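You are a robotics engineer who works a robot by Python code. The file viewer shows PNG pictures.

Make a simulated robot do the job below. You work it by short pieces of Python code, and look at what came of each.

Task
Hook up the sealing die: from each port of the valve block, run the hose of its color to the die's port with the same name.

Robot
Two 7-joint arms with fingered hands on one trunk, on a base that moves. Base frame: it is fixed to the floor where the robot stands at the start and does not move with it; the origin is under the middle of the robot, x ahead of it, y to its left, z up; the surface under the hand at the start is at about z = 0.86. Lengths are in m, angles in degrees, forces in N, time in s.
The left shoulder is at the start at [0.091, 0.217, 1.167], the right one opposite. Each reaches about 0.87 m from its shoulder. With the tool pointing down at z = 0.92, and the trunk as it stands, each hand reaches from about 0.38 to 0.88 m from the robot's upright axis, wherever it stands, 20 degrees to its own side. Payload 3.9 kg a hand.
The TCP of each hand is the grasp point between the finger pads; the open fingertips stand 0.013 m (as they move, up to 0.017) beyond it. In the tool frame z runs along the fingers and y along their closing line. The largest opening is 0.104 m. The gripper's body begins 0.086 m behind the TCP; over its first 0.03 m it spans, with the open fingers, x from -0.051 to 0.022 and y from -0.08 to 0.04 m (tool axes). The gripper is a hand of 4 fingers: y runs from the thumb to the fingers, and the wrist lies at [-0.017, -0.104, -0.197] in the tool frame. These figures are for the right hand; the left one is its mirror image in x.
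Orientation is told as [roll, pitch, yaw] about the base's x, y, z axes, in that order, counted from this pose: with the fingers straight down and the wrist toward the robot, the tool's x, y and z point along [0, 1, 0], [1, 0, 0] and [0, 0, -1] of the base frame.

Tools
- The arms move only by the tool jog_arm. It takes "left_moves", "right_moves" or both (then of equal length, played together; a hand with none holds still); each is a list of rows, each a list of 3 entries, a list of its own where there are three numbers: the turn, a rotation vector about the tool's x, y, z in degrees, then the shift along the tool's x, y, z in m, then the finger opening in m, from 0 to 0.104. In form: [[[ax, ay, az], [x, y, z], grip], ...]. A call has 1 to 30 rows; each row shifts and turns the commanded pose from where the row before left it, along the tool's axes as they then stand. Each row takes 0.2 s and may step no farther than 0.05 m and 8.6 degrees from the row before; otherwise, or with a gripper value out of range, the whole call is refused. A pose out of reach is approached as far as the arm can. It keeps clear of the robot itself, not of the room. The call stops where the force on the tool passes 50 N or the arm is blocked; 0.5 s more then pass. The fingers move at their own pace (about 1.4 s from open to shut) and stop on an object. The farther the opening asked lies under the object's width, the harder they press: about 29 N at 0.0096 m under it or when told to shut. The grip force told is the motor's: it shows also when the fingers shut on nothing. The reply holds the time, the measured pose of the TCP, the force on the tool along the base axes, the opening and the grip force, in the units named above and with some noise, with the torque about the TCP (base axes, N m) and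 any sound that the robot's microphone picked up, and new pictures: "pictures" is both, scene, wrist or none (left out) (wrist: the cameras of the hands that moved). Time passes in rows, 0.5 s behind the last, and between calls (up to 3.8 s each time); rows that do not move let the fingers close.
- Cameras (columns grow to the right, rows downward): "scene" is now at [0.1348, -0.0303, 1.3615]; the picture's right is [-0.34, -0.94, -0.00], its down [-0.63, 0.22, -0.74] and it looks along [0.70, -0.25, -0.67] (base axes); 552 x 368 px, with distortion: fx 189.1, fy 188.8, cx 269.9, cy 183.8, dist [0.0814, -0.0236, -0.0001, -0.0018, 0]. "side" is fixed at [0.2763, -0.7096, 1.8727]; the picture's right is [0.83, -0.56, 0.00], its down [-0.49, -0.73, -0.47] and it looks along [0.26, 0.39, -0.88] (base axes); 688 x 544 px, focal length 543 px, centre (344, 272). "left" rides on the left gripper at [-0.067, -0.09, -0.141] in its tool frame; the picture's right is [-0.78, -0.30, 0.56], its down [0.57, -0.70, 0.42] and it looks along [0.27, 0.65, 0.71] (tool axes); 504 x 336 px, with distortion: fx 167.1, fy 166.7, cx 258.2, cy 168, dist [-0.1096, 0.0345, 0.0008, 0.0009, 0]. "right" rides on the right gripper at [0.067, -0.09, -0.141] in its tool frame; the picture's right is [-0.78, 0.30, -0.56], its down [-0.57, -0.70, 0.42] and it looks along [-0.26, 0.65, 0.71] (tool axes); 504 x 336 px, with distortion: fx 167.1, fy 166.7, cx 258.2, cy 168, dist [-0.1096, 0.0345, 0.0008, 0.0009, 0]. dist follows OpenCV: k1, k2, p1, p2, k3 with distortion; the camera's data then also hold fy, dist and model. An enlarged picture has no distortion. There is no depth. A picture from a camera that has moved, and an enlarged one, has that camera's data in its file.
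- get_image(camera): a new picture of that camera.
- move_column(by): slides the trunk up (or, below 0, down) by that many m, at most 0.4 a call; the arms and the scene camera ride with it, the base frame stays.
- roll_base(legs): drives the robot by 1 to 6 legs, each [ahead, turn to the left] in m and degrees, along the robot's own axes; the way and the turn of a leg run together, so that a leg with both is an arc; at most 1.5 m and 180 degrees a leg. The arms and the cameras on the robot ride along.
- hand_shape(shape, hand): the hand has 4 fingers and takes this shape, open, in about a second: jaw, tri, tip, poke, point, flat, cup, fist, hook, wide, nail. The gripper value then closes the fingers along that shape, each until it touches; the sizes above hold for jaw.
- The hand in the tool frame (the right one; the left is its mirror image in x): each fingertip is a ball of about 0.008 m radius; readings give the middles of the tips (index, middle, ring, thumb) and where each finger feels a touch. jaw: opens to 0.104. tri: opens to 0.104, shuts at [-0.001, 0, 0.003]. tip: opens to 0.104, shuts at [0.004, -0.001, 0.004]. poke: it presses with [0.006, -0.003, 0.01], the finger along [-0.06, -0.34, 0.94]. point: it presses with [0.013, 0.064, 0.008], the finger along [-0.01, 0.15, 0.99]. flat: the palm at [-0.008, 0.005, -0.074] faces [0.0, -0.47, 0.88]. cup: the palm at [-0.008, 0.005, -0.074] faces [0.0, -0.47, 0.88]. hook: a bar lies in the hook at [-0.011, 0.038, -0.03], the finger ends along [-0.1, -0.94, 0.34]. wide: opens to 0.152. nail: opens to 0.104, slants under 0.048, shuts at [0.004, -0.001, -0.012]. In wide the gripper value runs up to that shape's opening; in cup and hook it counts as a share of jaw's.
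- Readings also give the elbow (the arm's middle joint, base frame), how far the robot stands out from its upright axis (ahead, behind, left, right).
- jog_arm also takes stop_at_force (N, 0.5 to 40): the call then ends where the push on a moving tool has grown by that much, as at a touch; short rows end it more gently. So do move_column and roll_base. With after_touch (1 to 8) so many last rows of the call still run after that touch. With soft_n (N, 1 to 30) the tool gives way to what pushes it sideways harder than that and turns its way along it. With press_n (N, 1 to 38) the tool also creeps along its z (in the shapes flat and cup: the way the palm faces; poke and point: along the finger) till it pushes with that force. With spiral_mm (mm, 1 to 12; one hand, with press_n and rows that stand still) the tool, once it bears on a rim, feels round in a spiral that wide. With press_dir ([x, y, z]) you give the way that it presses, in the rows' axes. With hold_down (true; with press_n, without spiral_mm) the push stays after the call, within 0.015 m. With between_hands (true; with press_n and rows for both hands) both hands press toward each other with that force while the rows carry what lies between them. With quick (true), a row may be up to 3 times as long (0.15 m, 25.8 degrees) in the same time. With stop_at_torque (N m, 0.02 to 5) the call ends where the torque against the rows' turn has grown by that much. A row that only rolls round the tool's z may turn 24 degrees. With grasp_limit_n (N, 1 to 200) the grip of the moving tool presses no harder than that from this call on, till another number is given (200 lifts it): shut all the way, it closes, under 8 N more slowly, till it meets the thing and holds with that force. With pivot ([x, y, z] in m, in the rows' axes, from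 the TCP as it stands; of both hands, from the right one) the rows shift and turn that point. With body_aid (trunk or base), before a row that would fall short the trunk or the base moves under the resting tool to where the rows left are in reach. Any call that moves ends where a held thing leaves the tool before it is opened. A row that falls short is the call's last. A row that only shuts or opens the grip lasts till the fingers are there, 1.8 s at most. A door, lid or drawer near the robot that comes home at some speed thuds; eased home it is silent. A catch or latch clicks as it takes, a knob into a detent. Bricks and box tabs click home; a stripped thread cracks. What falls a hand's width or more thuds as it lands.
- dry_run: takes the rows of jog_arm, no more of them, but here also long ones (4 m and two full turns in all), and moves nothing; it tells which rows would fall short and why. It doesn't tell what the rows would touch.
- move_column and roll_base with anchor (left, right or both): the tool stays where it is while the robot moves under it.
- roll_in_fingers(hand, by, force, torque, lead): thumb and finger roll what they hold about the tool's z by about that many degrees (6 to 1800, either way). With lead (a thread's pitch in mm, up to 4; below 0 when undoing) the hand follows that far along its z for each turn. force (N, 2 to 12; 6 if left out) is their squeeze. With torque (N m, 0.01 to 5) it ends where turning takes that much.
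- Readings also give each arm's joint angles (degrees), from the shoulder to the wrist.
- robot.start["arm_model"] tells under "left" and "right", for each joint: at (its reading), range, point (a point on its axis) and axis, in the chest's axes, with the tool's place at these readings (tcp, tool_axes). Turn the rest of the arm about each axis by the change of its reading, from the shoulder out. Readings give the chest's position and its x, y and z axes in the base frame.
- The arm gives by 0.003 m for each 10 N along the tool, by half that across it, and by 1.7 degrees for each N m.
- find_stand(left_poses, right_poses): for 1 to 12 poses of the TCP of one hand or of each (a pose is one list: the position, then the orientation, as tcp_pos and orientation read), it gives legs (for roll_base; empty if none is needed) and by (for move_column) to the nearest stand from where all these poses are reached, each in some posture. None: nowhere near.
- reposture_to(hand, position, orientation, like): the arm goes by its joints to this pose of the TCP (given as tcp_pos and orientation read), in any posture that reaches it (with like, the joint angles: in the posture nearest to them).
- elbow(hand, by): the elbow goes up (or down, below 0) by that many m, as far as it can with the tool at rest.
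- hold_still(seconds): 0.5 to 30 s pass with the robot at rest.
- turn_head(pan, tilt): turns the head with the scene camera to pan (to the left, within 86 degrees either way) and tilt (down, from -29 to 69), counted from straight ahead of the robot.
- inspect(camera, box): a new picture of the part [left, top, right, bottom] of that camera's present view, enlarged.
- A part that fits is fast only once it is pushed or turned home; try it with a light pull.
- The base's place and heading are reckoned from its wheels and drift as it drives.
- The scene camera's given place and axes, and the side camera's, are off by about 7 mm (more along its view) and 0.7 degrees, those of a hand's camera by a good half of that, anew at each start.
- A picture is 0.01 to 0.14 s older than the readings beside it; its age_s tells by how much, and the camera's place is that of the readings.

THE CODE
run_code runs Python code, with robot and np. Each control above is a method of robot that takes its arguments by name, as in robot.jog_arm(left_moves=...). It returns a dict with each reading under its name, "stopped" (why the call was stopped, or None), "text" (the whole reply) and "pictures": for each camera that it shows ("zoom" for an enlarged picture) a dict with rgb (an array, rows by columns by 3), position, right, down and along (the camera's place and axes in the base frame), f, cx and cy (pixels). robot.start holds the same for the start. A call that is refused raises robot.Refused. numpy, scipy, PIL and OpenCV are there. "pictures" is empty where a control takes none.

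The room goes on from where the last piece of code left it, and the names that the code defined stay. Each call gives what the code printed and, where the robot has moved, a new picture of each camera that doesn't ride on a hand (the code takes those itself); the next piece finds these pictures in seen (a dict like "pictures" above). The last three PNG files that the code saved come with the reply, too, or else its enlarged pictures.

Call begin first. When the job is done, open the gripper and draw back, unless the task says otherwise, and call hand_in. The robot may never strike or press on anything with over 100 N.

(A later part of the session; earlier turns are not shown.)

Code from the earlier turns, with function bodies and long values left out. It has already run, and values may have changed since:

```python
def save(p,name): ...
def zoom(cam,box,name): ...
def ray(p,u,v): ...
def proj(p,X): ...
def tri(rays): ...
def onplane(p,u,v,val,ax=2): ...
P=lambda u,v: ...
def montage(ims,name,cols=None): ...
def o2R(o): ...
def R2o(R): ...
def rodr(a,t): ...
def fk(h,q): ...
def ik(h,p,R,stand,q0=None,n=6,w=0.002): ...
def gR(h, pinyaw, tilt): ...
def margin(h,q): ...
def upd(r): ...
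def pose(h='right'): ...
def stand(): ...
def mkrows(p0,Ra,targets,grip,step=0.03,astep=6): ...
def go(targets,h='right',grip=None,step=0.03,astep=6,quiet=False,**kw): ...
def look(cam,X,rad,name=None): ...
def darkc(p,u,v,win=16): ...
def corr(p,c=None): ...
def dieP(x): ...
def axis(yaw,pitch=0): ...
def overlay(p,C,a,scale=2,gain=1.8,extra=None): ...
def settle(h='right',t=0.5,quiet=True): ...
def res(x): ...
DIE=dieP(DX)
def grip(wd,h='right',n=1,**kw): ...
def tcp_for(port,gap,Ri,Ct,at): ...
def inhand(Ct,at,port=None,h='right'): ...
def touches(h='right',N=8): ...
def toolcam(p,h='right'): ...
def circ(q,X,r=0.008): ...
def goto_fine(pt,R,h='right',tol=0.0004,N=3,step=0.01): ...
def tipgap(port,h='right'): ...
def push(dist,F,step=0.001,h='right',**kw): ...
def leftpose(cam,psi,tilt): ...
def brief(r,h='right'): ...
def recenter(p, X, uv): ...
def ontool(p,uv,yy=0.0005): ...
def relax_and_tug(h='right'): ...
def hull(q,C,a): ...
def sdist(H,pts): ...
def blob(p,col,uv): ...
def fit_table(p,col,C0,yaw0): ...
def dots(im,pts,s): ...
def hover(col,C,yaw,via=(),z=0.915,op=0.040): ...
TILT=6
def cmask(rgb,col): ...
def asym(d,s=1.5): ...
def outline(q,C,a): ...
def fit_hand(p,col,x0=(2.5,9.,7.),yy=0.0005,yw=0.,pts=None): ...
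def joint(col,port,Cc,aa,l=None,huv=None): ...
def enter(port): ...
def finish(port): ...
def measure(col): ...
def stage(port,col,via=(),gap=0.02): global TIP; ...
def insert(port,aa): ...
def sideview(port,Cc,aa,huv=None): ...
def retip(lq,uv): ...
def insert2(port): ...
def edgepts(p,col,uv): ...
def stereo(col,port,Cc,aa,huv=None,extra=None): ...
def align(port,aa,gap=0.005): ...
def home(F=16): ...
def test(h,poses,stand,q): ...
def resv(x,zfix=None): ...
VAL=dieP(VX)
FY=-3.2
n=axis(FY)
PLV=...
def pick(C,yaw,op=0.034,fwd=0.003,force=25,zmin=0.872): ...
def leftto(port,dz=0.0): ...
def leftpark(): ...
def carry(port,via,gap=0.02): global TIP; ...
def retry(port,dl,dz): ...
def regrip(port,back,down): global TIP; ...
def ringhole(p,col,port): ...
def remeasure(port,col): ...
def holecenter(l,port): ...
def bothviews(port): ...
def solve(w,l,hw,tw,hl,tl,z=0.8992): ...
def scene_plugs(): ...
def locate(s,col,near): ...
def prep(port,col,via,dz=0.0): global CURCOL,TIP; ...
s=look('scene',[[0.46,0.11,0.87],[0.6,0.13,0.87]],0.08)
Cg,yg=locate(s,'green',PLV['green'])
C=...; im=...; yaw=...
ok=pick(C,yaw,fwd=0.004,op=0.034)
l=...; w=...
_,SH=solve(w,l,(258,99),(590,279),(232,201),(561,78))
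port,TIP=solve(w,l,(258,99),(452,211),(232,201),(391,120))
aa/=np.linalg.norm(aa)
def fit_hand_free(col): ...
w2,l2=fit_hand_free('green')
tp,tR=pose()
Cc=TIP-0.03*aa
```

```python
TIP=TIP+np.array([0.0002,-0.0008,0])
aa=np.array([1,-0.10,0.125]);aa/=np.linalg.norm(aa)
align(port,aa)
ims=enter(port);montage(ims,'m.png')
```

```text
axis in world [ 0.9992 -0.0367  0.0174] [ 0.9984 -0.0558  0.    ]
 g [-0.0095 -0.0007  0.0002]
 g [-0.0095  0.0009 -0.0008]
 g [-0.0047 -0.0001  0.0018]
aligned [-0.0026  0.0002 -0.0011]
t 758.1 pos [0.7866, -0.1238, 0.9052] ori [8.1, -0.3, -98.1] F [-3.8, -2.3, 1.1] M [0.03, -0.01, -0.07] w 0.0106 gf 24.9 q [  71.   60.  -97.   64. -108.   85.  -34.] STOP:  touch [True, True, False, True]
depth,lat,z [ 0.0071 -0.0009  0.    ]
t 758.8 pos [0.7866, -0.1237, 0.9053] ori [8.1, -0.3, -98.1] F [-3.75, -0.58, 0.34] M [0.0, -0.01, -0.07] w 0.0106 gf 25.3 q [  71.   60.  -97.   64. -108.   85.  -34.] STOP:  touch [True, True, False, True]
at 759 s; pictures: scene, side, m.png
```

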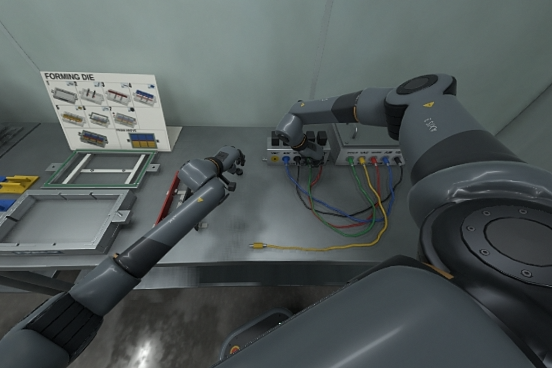

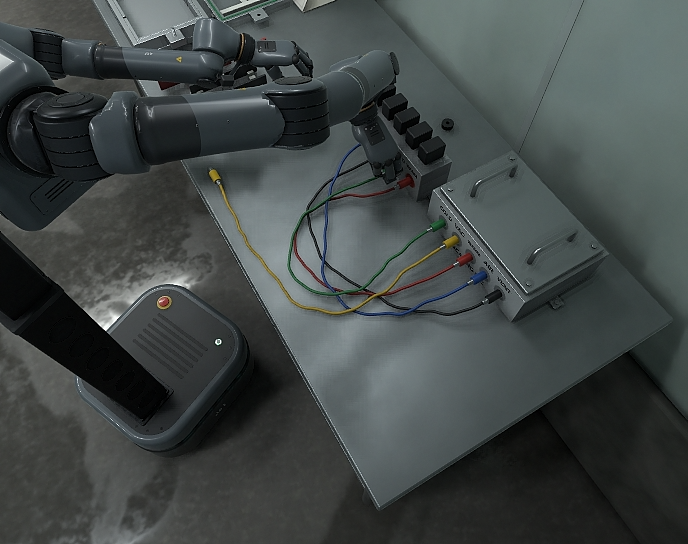

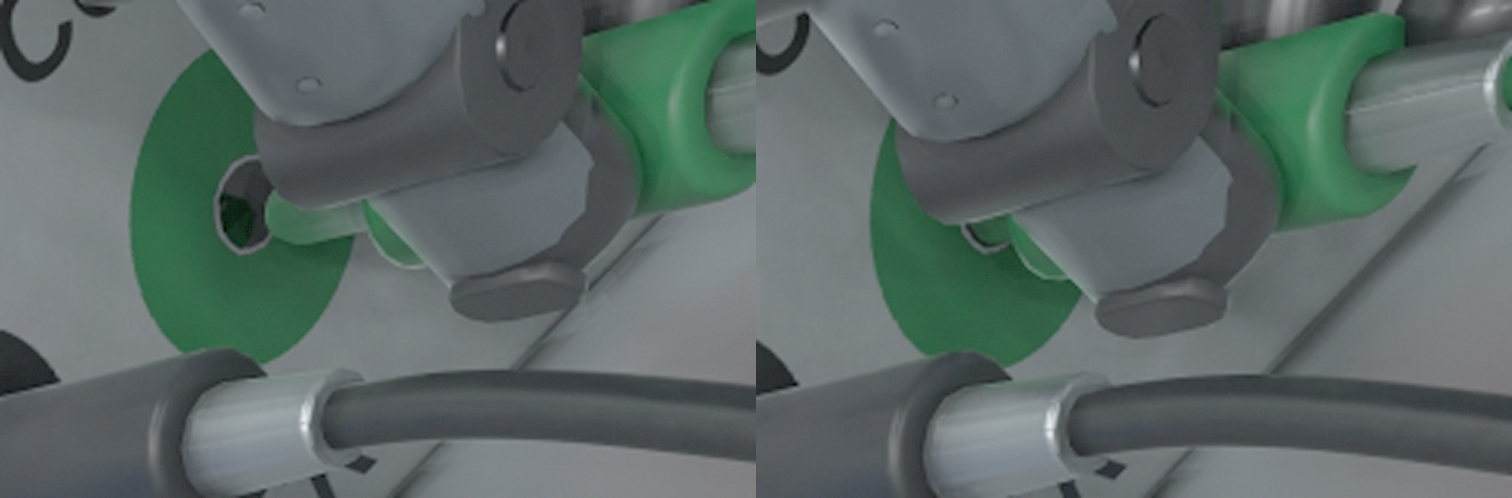

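```python
if home(): montage(finish(port),'m.png')
else:
    l=look('left',port-0.018*n,0.035);montage([overlay(l,None,None,1.5)],'m.png')
```

```text
t 762.7 pos [0.7945, -0.123, 0.9063] ori [7.3, -0.5, -98.4] F [-6.6, -0.5, 0.7] M [-0.01, 0.03, -0.1] w 0.0108 gf 24.8 q [  71.   58.  -96.   60. -107.   85.  -36.] STOP: stopped in row 17 (right hand): the force on the tool changed by as mu touch [True, True, False, True]
   heard snap
depth,lat,z [0.0149 0.0001 0.0006]
heard snap
relaxed -0.7753710425054057 [0.0145 0.0005 0.0009]
t 766.9 pos [0.7941, -0.1222, 0.9057] ori [7.7, -0.5, -98.2] F [1.0, 0.3, 1.5] M [-0.01, -0.03, -0.05] w 0.0107 gf 25.5 q [  71.   59.  -96.   62. -107.   85.  -36.] STOP: stopped in row 4 (right hand): the force on the tool changed by as muc touch [True, True, False, True]
depth,lat,z [0.0145 0.001  0.0003]
pull 0.004643155907686695 None
t 769.2 pos [0.7938, -0.1224, 0.9057] ori [7.9, -0.5, -97.9] F [1.7, 2.0, 0.8] M [-0.01, -0.07, -0.02] w 0.0108 gf 25.2 q [  71.   59.  -96.   62. -107.   85.  -36.] STOP: stopped in row 6 (right hand): the force on the tool changed by as muc touch [True, True, False, True]
depth,lat,z [0.0142 0.001  0.0004]
pull 1.874886285456732 [0.0142 0.001  0.0004] None
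t 772.8 pos [0.7942, -0.1227, 0.9053] ori [7.8, -0.4, -97.9] F [-0.19, 0.13, 0.27] M [0.01, -0.02, 0.01] w 0.027 gf 0.1 q [  71.   59.  -96.   62. -107.   85.  -36.] STOP:  touch []
t 775.0 pos [0.7832, -0.1225, 0.9365] ori [7.8, -0.4, -97.9] F [0.2, -1.0, 0.8] M [-0.01, 0.02, 0.0] w 0.027 gf 0.0 q [  74.   64.  -96.   69. -107.   88.  -34.] STOP:  touch []
at 778 s; pictures: scene, side, m.png
```

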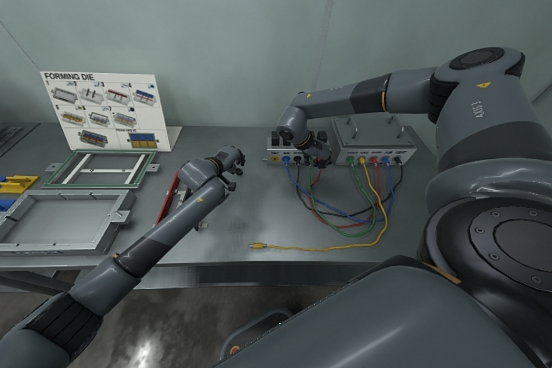

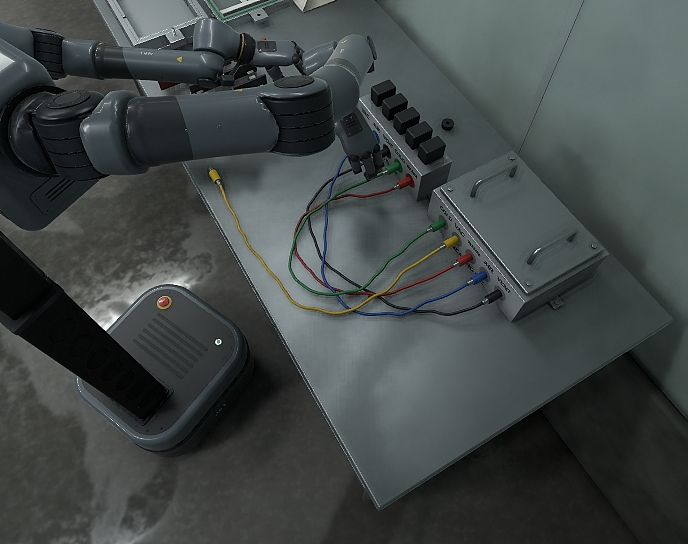

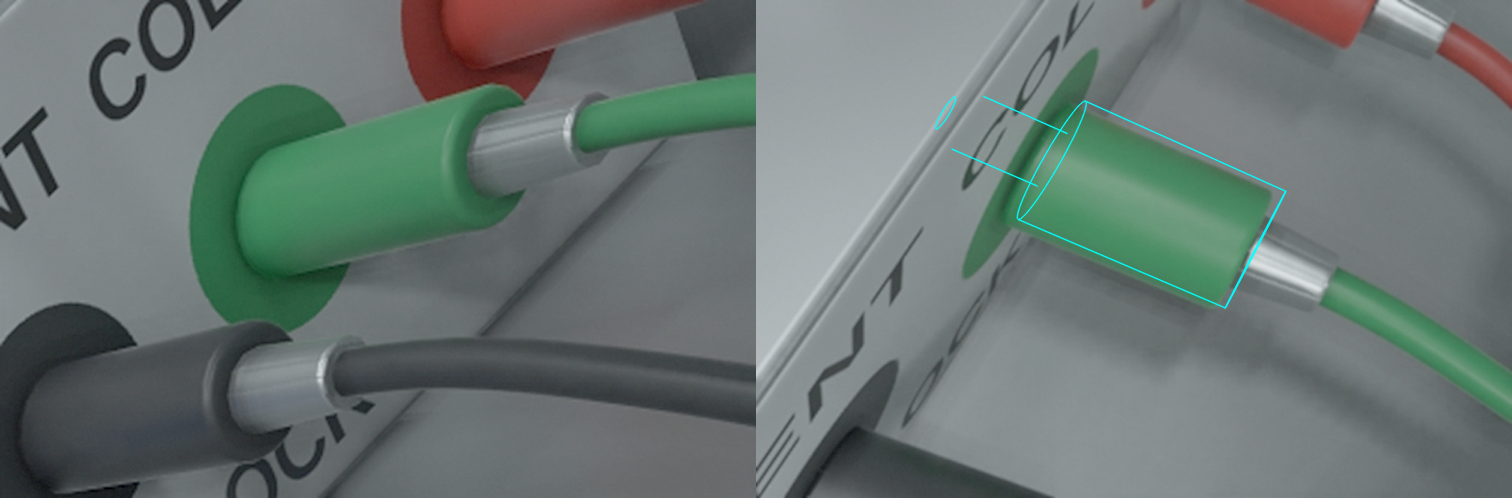

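```python
leftpark();settle(t=1)
s=look('scene',[[0.46,0.11,0.87],[0.55,0.13,0.87]],0.08)
Cy,yy_=locate(s,'yellow',PLV['yellow']);Cy=Cy+[-0.005,-0.0087,0];print(Cy,yy_)
Rg=gR('right',yy_,TILT)
via=[([0.66,0.02,0.98],gR('right',30,TILT)),([0.52,0.10,0.96],gR('right',70,TILT))]
rows=mkrows(*pose(),via+[([Cy[0]-0.012,Cy[1],0.915],Rg),([Cy[0],Cy[1],0.874],Rg)],0.036,step=0.03,astep=7)
print(len(rows),robot.dry_run(right_moves=rows)['text'])
```

```text
t 782.4 pos [0.6395, 0.5193, 1.1201] ori [0.1, -25.0, -5.2] F [-0.2, 0.3, -0.3] M [0.02, 0.04, 0.03] w 0.0103 gf 0.1 q [ 26.  66. -27. 114.  50. -38.  24.] STOP:  touch []
[0.4602 0.1027 0.8686] 85.95123921232582
17 every row is in reach
right fingertips at the last pose, as now bent (base frame): [[0.483, 0.111, 0.87], [0.481, 0.091, 0.868], [0.451, 0.068, 0.924], [0.439, 0.105, 0.87]]
at 783 s; pictures: scene, side, 892_zoom.png
```

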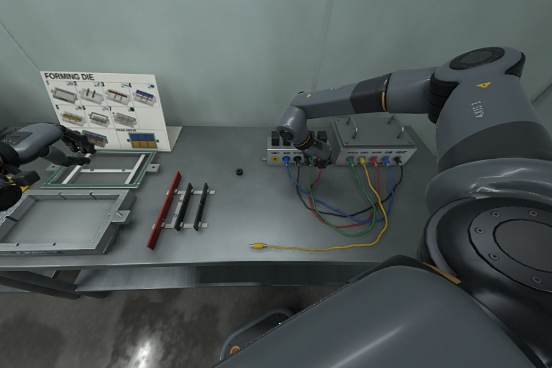

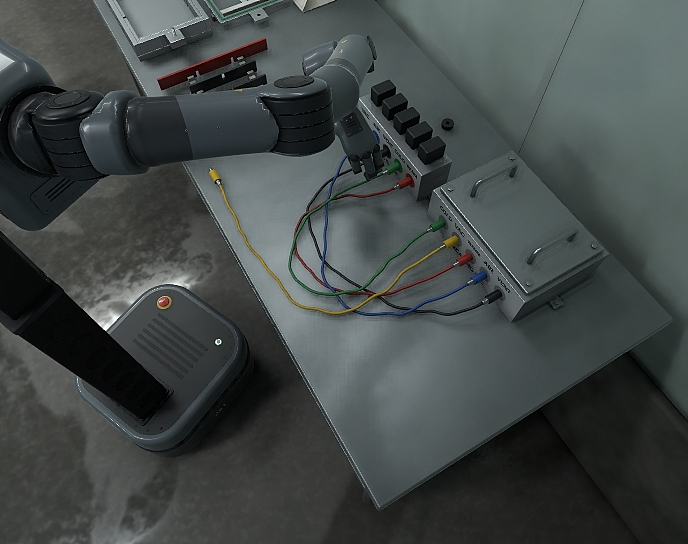

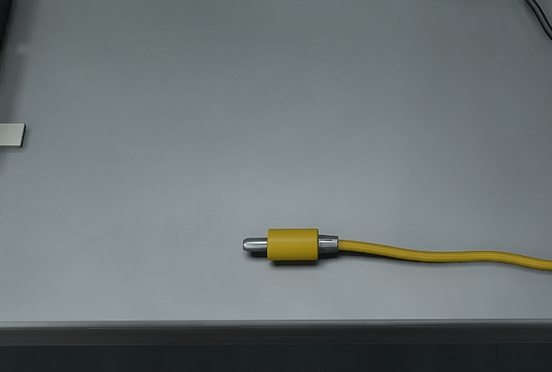

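```python
C,yaw,im=hover('yellow',Cy,yy_,via=via,op=0.036)
montage([im],'m.png')
```

```text
t 788.3 pos [0.4487, 0.1003, 0.9127] ori [5.9, -0.2, -4.2] F [-0.3, 0.5, 0.0] M [-0.02, 0.0, 0.04] w 0.0359 gf 0.1 q [  80.   46. -108.  136. -148.   91.  -35.] STOP:  touch []
table fit [461.0538 103.0759  87.0927] rms 0.6128020683442005
at 790 s; pictures: scene, side, m.png
```

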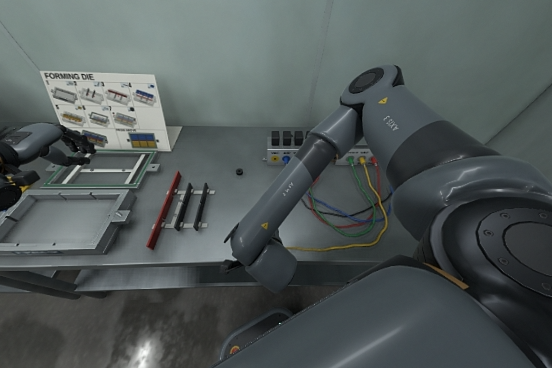

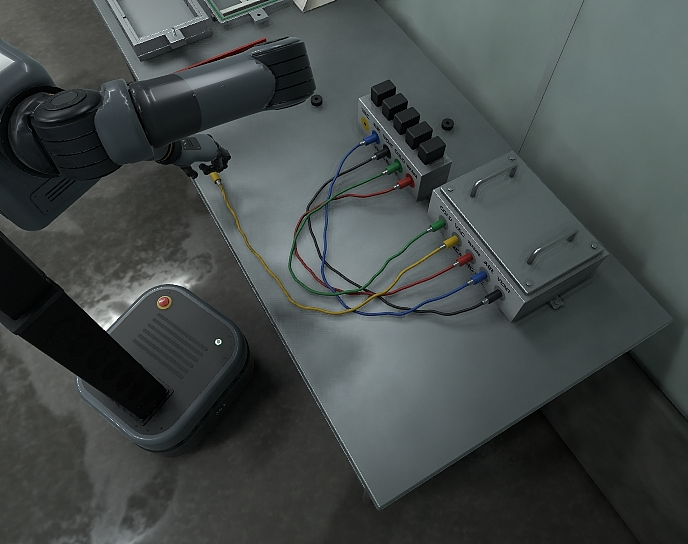

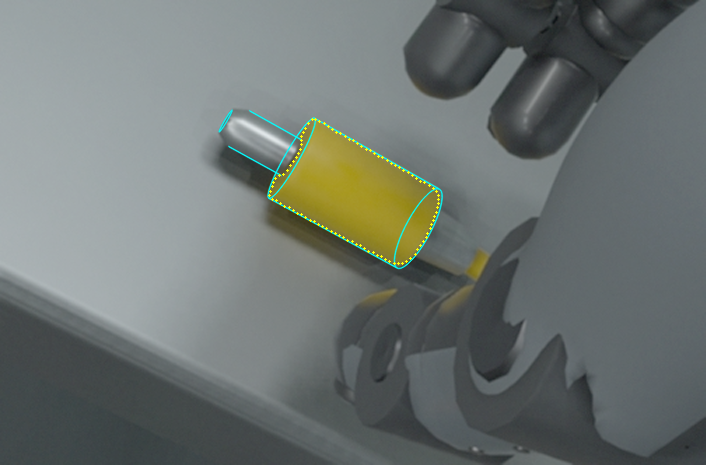

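```python
ok=pick(C,yaw,fwd=0.0035,op=0.034)
if ok:
    port,Cc,aa,w,l=prep(VAL[0].copy(),'yellow',[([0.52,0.07,0.97],gR('right',70,7)),([0.62,0.04,1.01],gR('right',40,7)),([0.72,0.025,0.99],gR('right',10,7))],dz=0.02)
```

```text
t 796.6 pos [0.4612, 0.1006, 0.8742] ori [5.6, 0.0, -2.7] F [0.2, -0.8, 2.9] M [-0.05, -0.03, -0.02] w 0.0345 gf 0.1 q [  77.   45. -112.  130. -153.   86.  -36.] STOP: stopped in row 8 (right hand): the force on the tool changed by as muc touch [False, True, False, False]
xy err [ 0.0002 -0.0001]
t 798.4 pos [0.4599, 0.0992, 0.8732] ori [5.7, 0.0, -2.7] F [0.38, 0.07, 1.3] M [0.0, 0.0, -0.06] w 0.0235 gf 0.1 q [  77.   45. -112.  130. -153.   86.  -36.] STOP:  touch [False, True, False, False]
t 800.0 pos [0.46, 0.0993, 0.8735] ori [5.7, -0.1, -2.8] F [0.15, 0.12, 1.74] M [0.02, -0.01, -0.02] w 0.0102 gf 25.0 q [  77.   45. -112.  130. -153.   86.  -36.] STOP:  touch [True, True, False, True]
t 801.6 pos [0.4608, 0.1003, 0.914] ori [5.7, -0.1, -2.8] F [0.8, 0.9, 0.2] M [0.02, 0.02, 0.03] w 0.0102 gf 24.7 q [  81.   48. -109.  135. -148.   87.  -37.] STOP:  touch [True, True, False, True]
t 808.8 pos [0.7415, 0.0247, 0.9325] ori [7.9, -0.1, -93.2] F [0.1, 0.0, -0.1] M [0.0, 0.02, 0.01] w 0.0105 gf 25.1 q [  77.   48.  -95.   70. -106.   95.  -24.] STOP:  touch [True, True, False, True]
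port [0.8246 0.0226 0.8992] -> [0.8238 0.021  0.8992] [412.8033 193.288 ]
tips [[0.0081, 0.0133, 0.0041], [-0.0112, 0.013, 0.0039], [-0.0011, -0.0148, 0.003]]
yy -0.0008175000000000005
hand fit [3.523  8.2919 2.923 ] inliers 0.52
t 814.0 pos [0.7477, 0.3052, 0.9602] ori [0.0, -25.1, -24.8] F [0.1, 0.0, 0.3] M [0.0, -0.03, 0.03] w 0.0103 gf 0.0 q [ 40.  31. -51.  85.  43. -26.   8.] STOP:  touch []
t 816.5 pos [0.7664, 0.0245, 0.9061] ori [7.9, 0.0, -93.4] F [0.5, 0.4, 0.2] M [0.01, 0.0, -0.02] w 0.0106 gf 24.7 q [  75.   43.  -95.   59. -107.   91.  -28.] STOP:  touch [True, True, False, True]
[ 0.0335 -0.0008  0.0098] [0.9987 0.     0.051 ] [[0.0081, 0.0133, 0.0041], [-0.0108, 0.0136, 0.0031], [-0.0298, -0.004, -0.0638], [-0.0011, -0.0148, 0.003]]
at 819 s; pictures: scene, side, m.png
```

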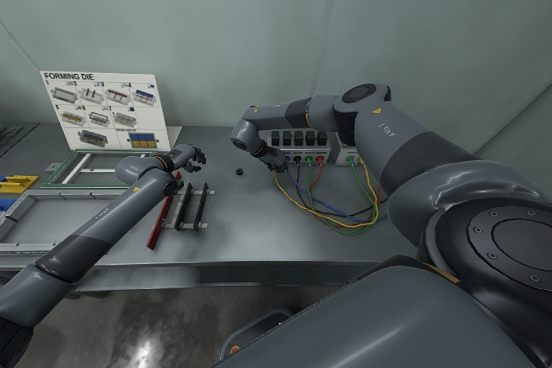

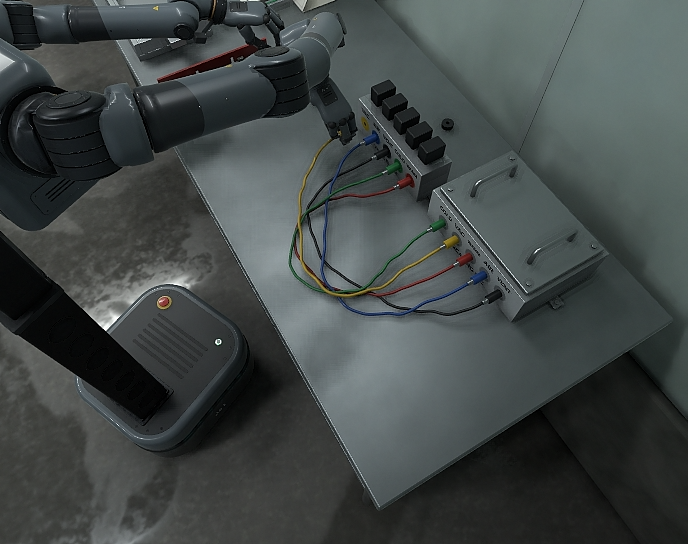

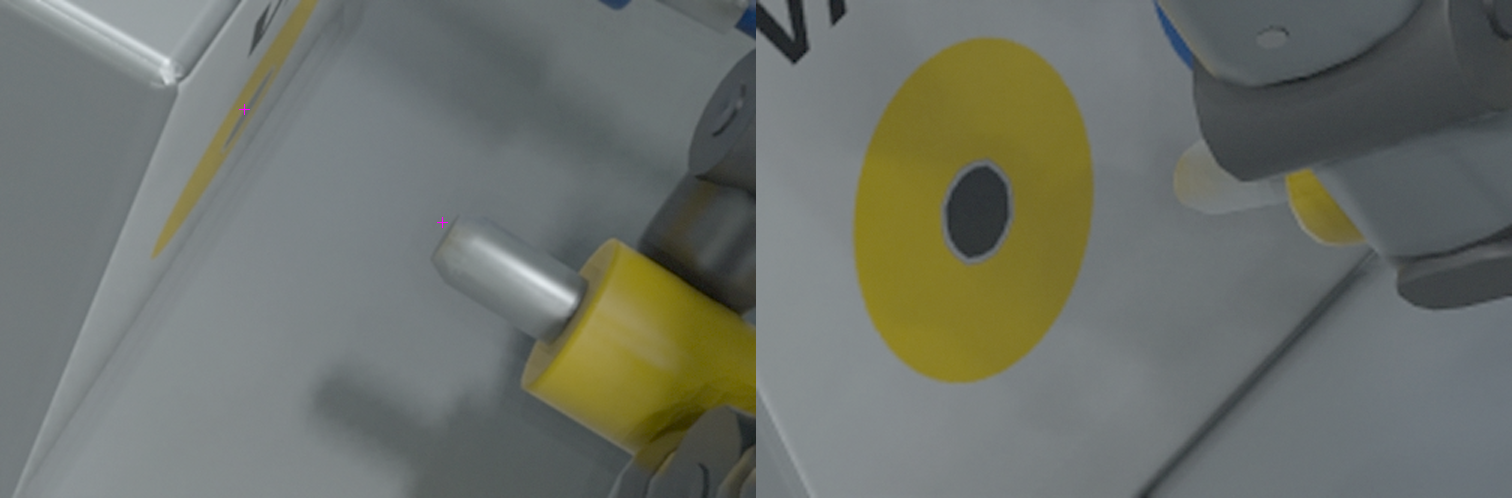

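```python
_,SH=solve(w,l,(249,109),(567,310),(222,211),(588,157))
port,TIP=solve(w,l,(249,109),(445,237),(222,211),(434,179))
print((TIP-SH)/np.linalg.norm(TIP-SH))
aa=np.array([1,0,0.10]);aa/=np.linalg.norm(aa)
align(port,aa)
ims=enter(port);montage(ims,'m.png')
```

```text
port [0.8234 0.0207 0.8992] TIP [ 0.0172 -0.001   0.0109] miss 0.0009412039810184991
port [0.8234 0.0207 0.8992] TIP [ 0.032  -0.0009  0.0121] miss 0.0003020578329669665
[0.997  0.0111 0.0766]
axis in world [ 0.9982 -0.0558  0.0225] [ 0.9984 -0.0558  0.    ]
 g [-0.0086 -0.0015 -0.0013]
 g [-0.0077  0.      0.0009]
 g [-0.0049  0.0007  0.0003]
aligned [-0.0049  0.0007  0.0003]
t 828.4 pos [0.7963, 0.0226, 0.907] ori [7.3, 0.1, -93.6] F [-4.4, -0.6, -0.2] M [0.01, 0.02, -0.04] w 0.0095 gf 25.1 q [  74.   39.  -94.   48. -107.   90.  -35.] STOP:  touch [True, True, False, True]
depth,lat,z [ 0.0061  0.001  -0.0001]
t 829.0 pos [0.7964, 0.0227, 0.907] ori [7.3, 0.1, -93.6] F [-4.73, -0.45, 0.22] M [0.02, 0.03, -0.07] w 0.0095 gf 24.9 q [  74.   39.  -94.   48. -107.   90.  -35.] STOP:  touch [True, True, False, True]
at 829 s; pictures: scene, side, m.png
```

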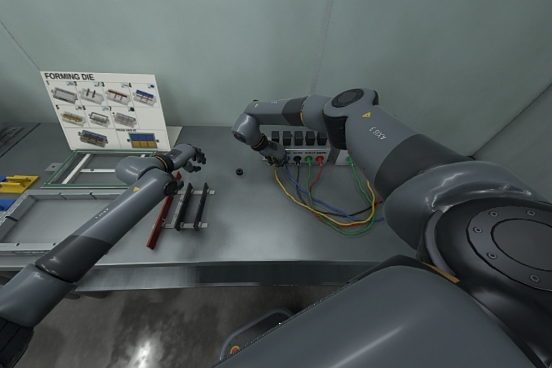

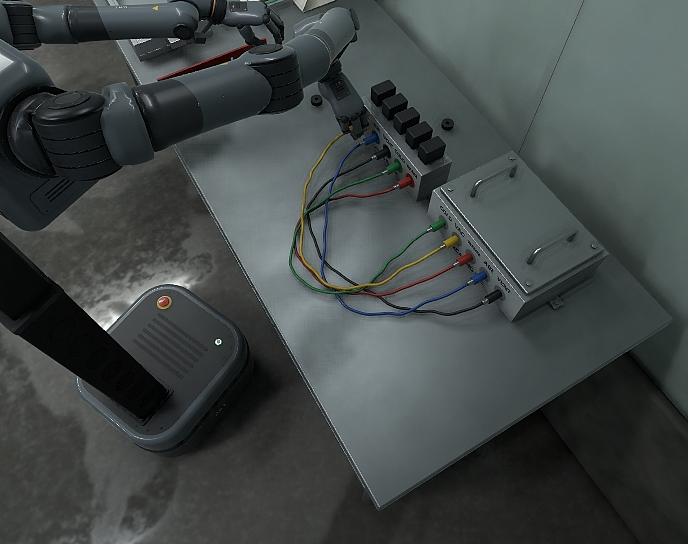

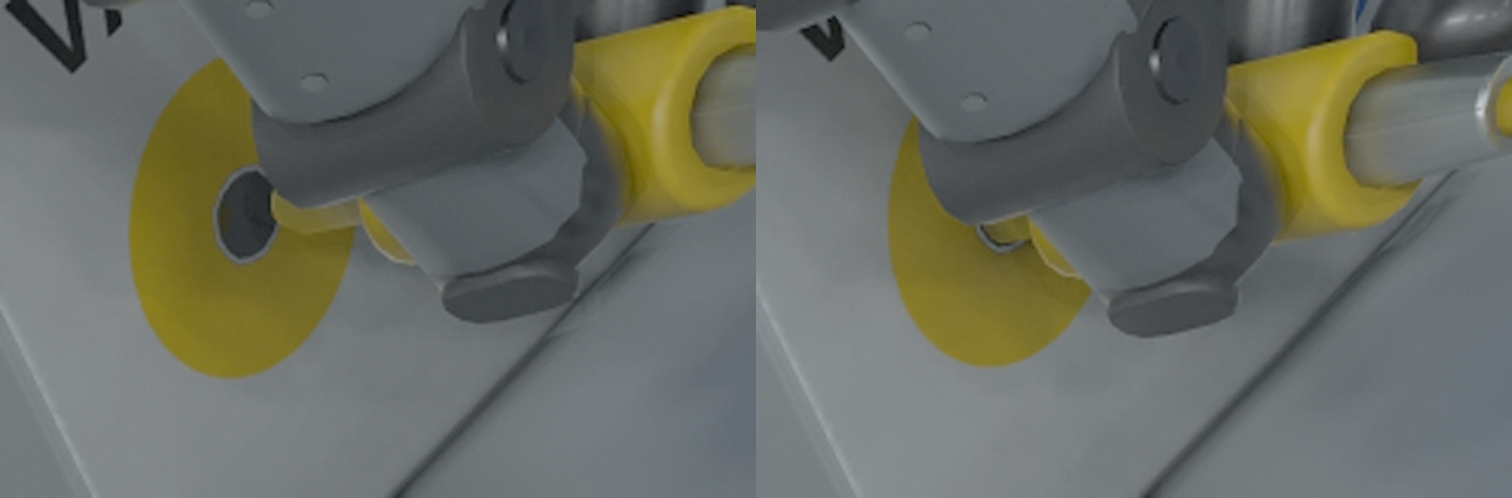

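```python
if home(): montage(finish(port),'m.png')
else:
    l=look('left',port-0.018*n,0.035);montage([overlay(l,None,None,1.5)],'m.png')
```

```text
t 833.1 pos [0.8087, 0.0218, 0.9074] ori [6.7, -0.1, -93.6] F [-14.6, -3.2, 0.8] M [-0.06, 0.06, -0.14] w 0.0095 gf 24.8 q [  74.   36.  -94.   41. -107.   90.  -40.] STOP:  touch [True, True, False, True]
   heard snap
depth,lat,z [ 0.0184  0.0009 -0.0001]
heard snap
relaxed -1.6130083175753562 [ 0.0185 -0.0005  0.0015]
t 840.5 pos [0.8086, 0.0203, 0.9086] ori [7.2, 0.0, -93.5] F [1.2, -0.3, 1.5] M [-0.01, 0.02, -0.03] w 0.0096 gf 25.2 q [  75.   38.  -94.   44. -107.   90.  -38.] STOP: stopped in row 6 (right hand): the force on the tool changed by as muc touch [True, True, False, True]
depth,lat,z [ 0.0185 -0.0006  0.0014]
pull 0.7085251172901239 None
t 842.4 pos [0.8087, 0.0203, 0.9085] ori [7.2, 0.1, -93.5] F [0.8, -1.9, 1.6] M [-0.04, -0.02, -0.08] w 0.0096 gf 24.4 q [  74.   38.  -94.   44. -107.   90.  -38.] STOP: stopped in row 4 (right hand): the force on the tool changed by as muc touch [True, True, False, True]
depth,lat,z [ 0.0186 -0.0005  0.0013]
pull 2.59447468575682 [ 0.0185 -0.0007  0.0013] None
t 845.0 pos [0.8075, 0.0214, 0.9081] ori [7.1, 0.1, -93.4] F [-0.01, -0.78, 0.38] M [-0.01, -0.03, -0.03] w 0.0267 gf 0.0 q [  75.   37.  -94.   44. -107.   90.  -38.] STOP:  touch []
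t 847.3 pos [0.798, 0.023, 0.9372] ori [7.1, 0.1, -93.4] F [0.9, 0.8, 0.1] M [0.01, 0.01, 0.0] w 0.0266 gf 0.1 q [  77.   42.  -94.   52. -106.   93.  -35.] STOP:  touch []
at 851 s; pictures: scene, side, m.png
```

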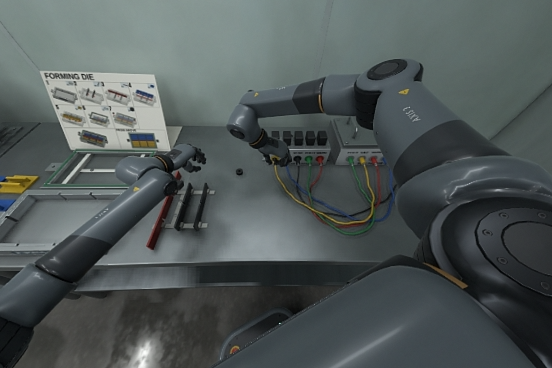

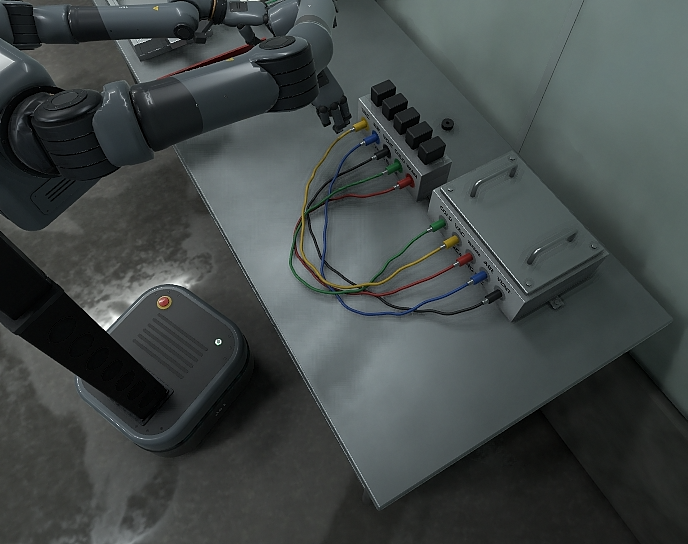

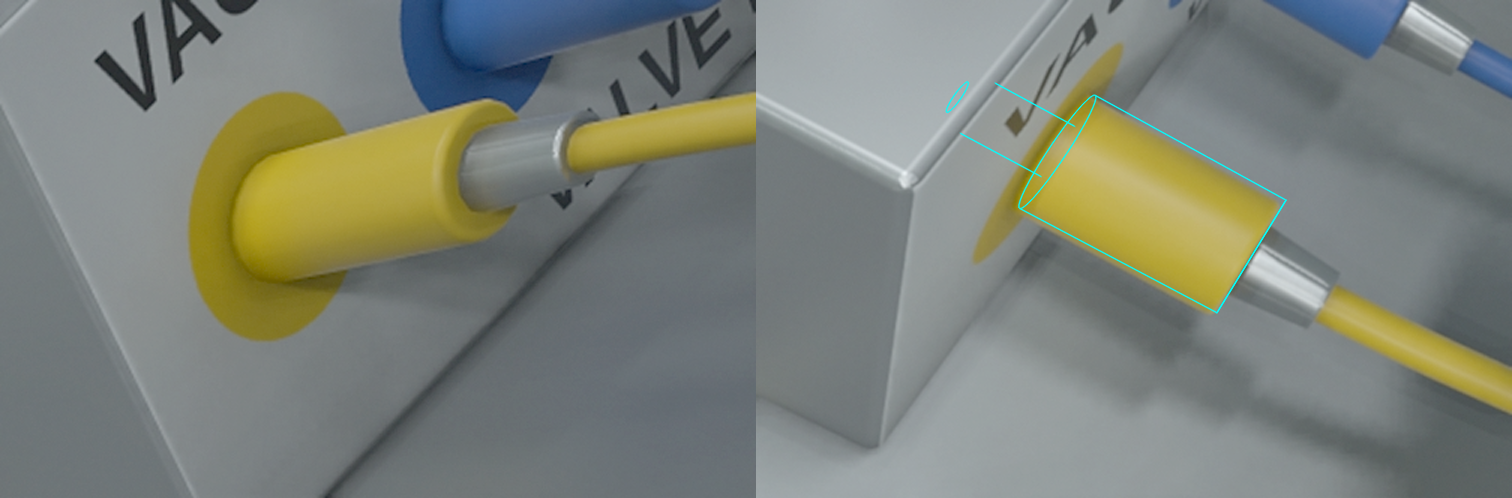

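```python
leftpark()
tp,tR=pose();go([(tp+[-0.03,0,0.06],tR),([0.62,-0.15,1.12],gR('right',FY,7)),([0.50,-0.36,1.16],gR('right',-15,7))],step=0.025)
grip(0.104,h='right');grip(0.104,h='left')
r=upd(robot.turn_head(pan=-35,tilt=48));settle(t=3,quiet=False)
s1=look('scene',VAL,0.05);s2=look('scene',DIE,0.06)
f1=zoom('side',[340,85,450,210],'f1');f2=zoom('side',[410,190,540,325],'f2')
montage([overlay(s1,None,None,1.25,gain=1.3),overlay(s2,None,None,1.25,gain=1.3),f1,f2],'m.png',2)
```

```text
t 853.7 pos [0.6396, 0.5215, 1.1187] ori [-0.1, -24.9, -5.3] F [0.2, 0.9, 0.4] M [0.0, -0.02, -0.03] w 0.0103 gf 0.1 q [ 25.  65. -26. 114.  51. -39.  22.] STOP:  touch []
t 858.3 pos [0.5211, -0.326, 1.1533] ori [6.7, 0.3, -103.0] F [-0.1, 0.5, 0.3] M [-0.02, -0.01, 0.02] w 0.0266 gf 0.2 q [  79.  147.  -84.  132. -103.   99.  -54.] STOP:  touch []
t 863.4 pos [0.5208, -0.3262, 1.1531] ori [6.7, 0.3, -103.1] F [-0.08, -0.01, 0.08] M [-0.03, -0.01, 0.01] w 0.0945 gf 0.0 q [  79.  147.  -84.  132. -103.   99.  -54.] STOP:  touch []
t 868.7 pos [0.6398, 0.5213, 1.1184] ori [-0.1, -24.9, -5.3] F [-0.03, 0.04, 0.07] M [0.01, 0.04, 0.0] w 0.0963 gf 0.1 q [ 26.  65. -26. 114.  51. -39.  22.] STOP:  touch []
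t 873.0 pos [0.5208, -0.3262, 1.1531] ori [6.7, 0.3, -103.1] F [0.1, -0.04, 0.07] M [0.02, 0.01, -0.01] w 0.0945 gf 0.0 q [  79.  147.  -84.  132. -103.   99.  -54.] STOP:  touch []
at 874 s; pictures: scene, side, f1.png, f2.png, m.png
```

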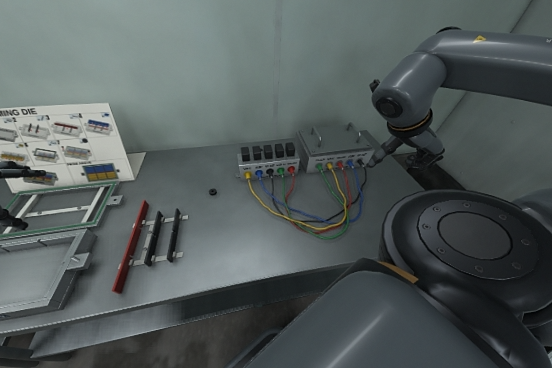

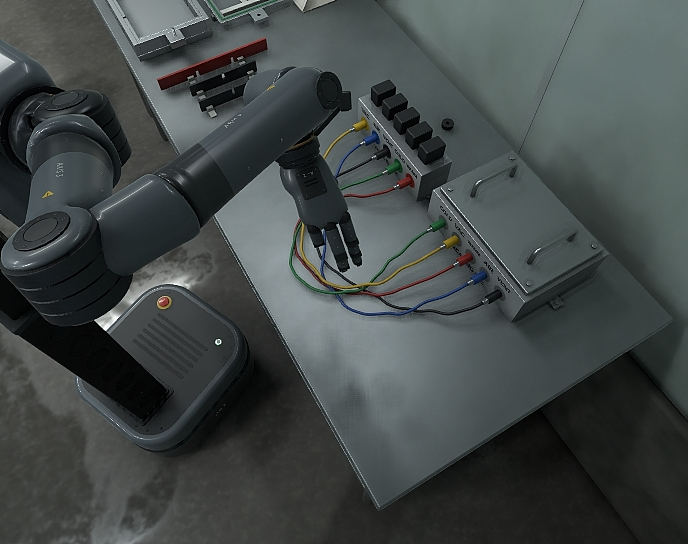

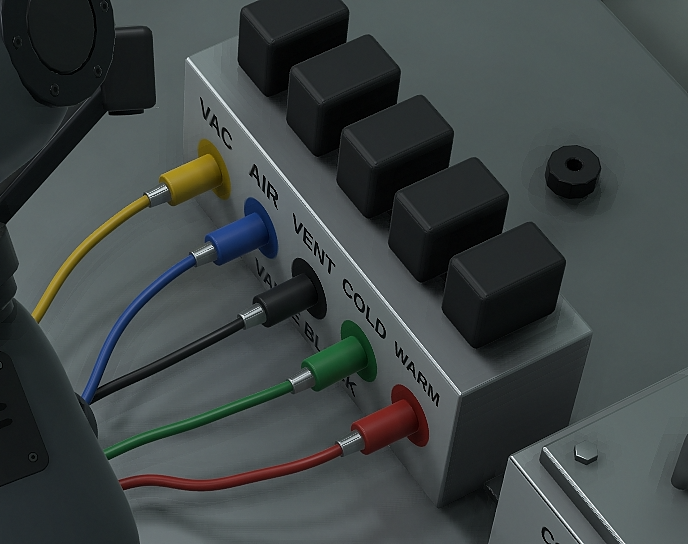

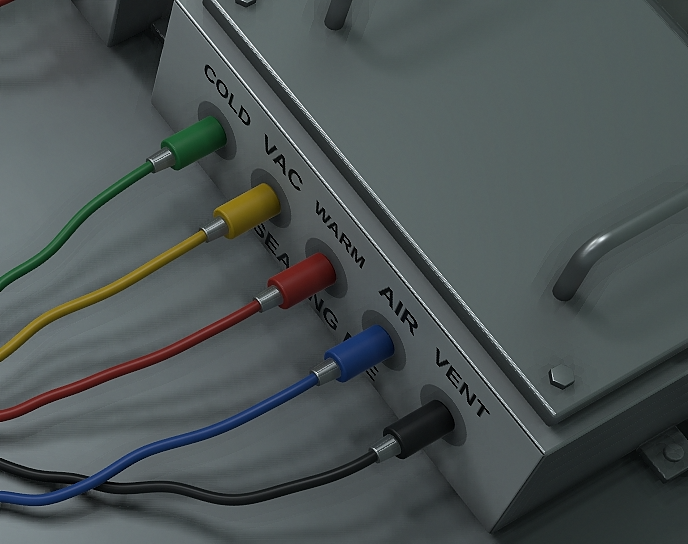

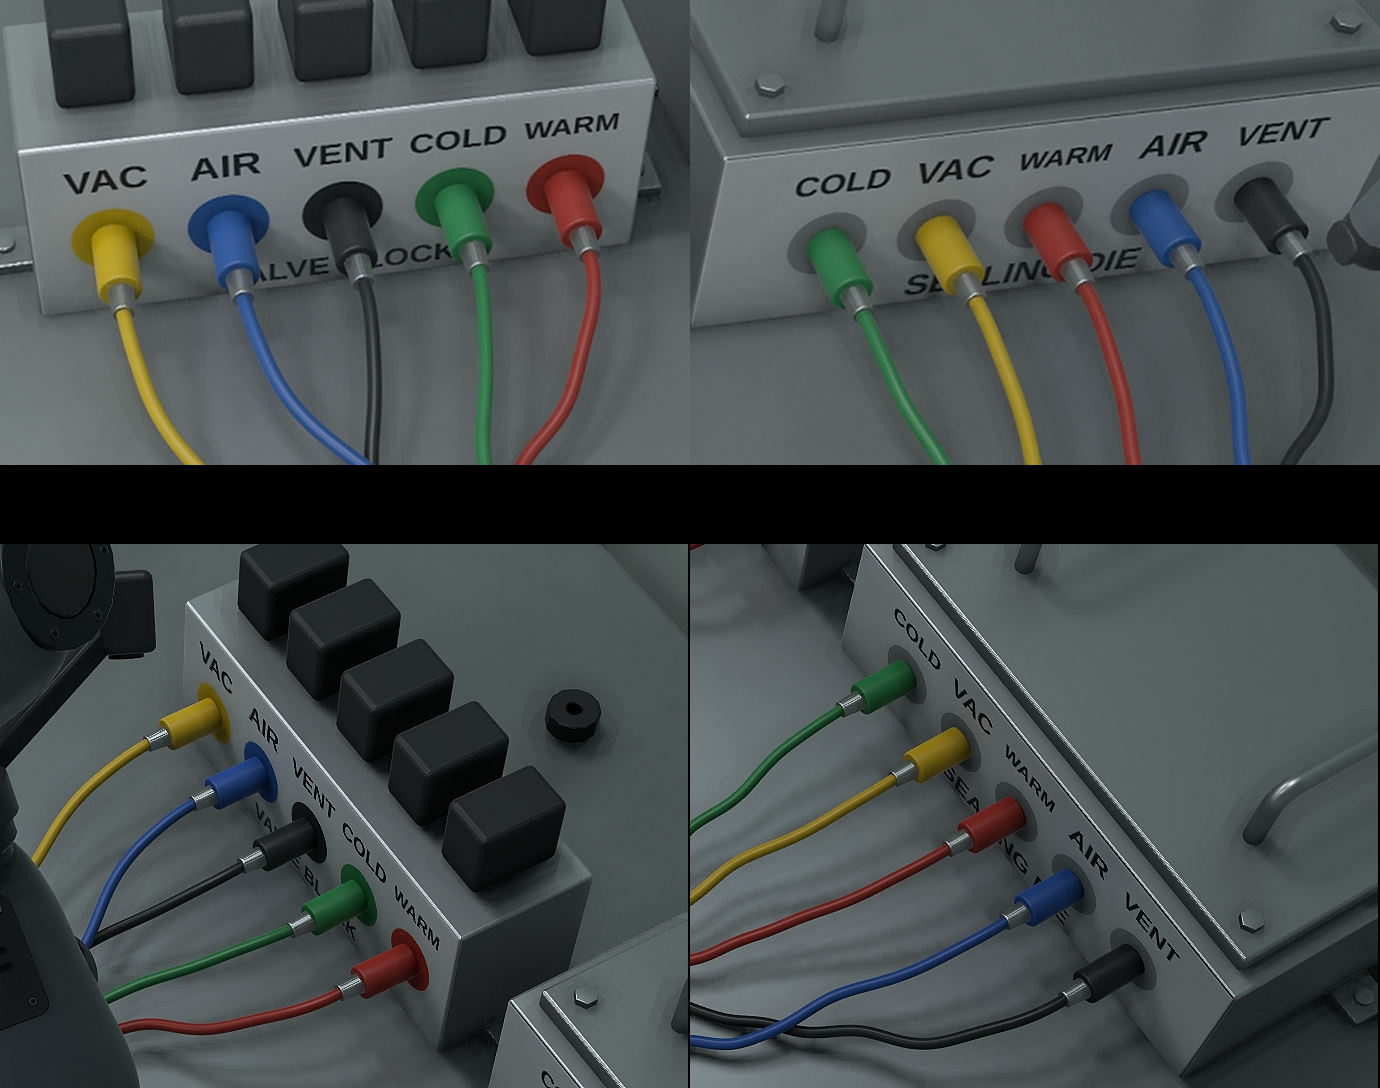

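Request:
hand_in()

```text
Handed in.
```

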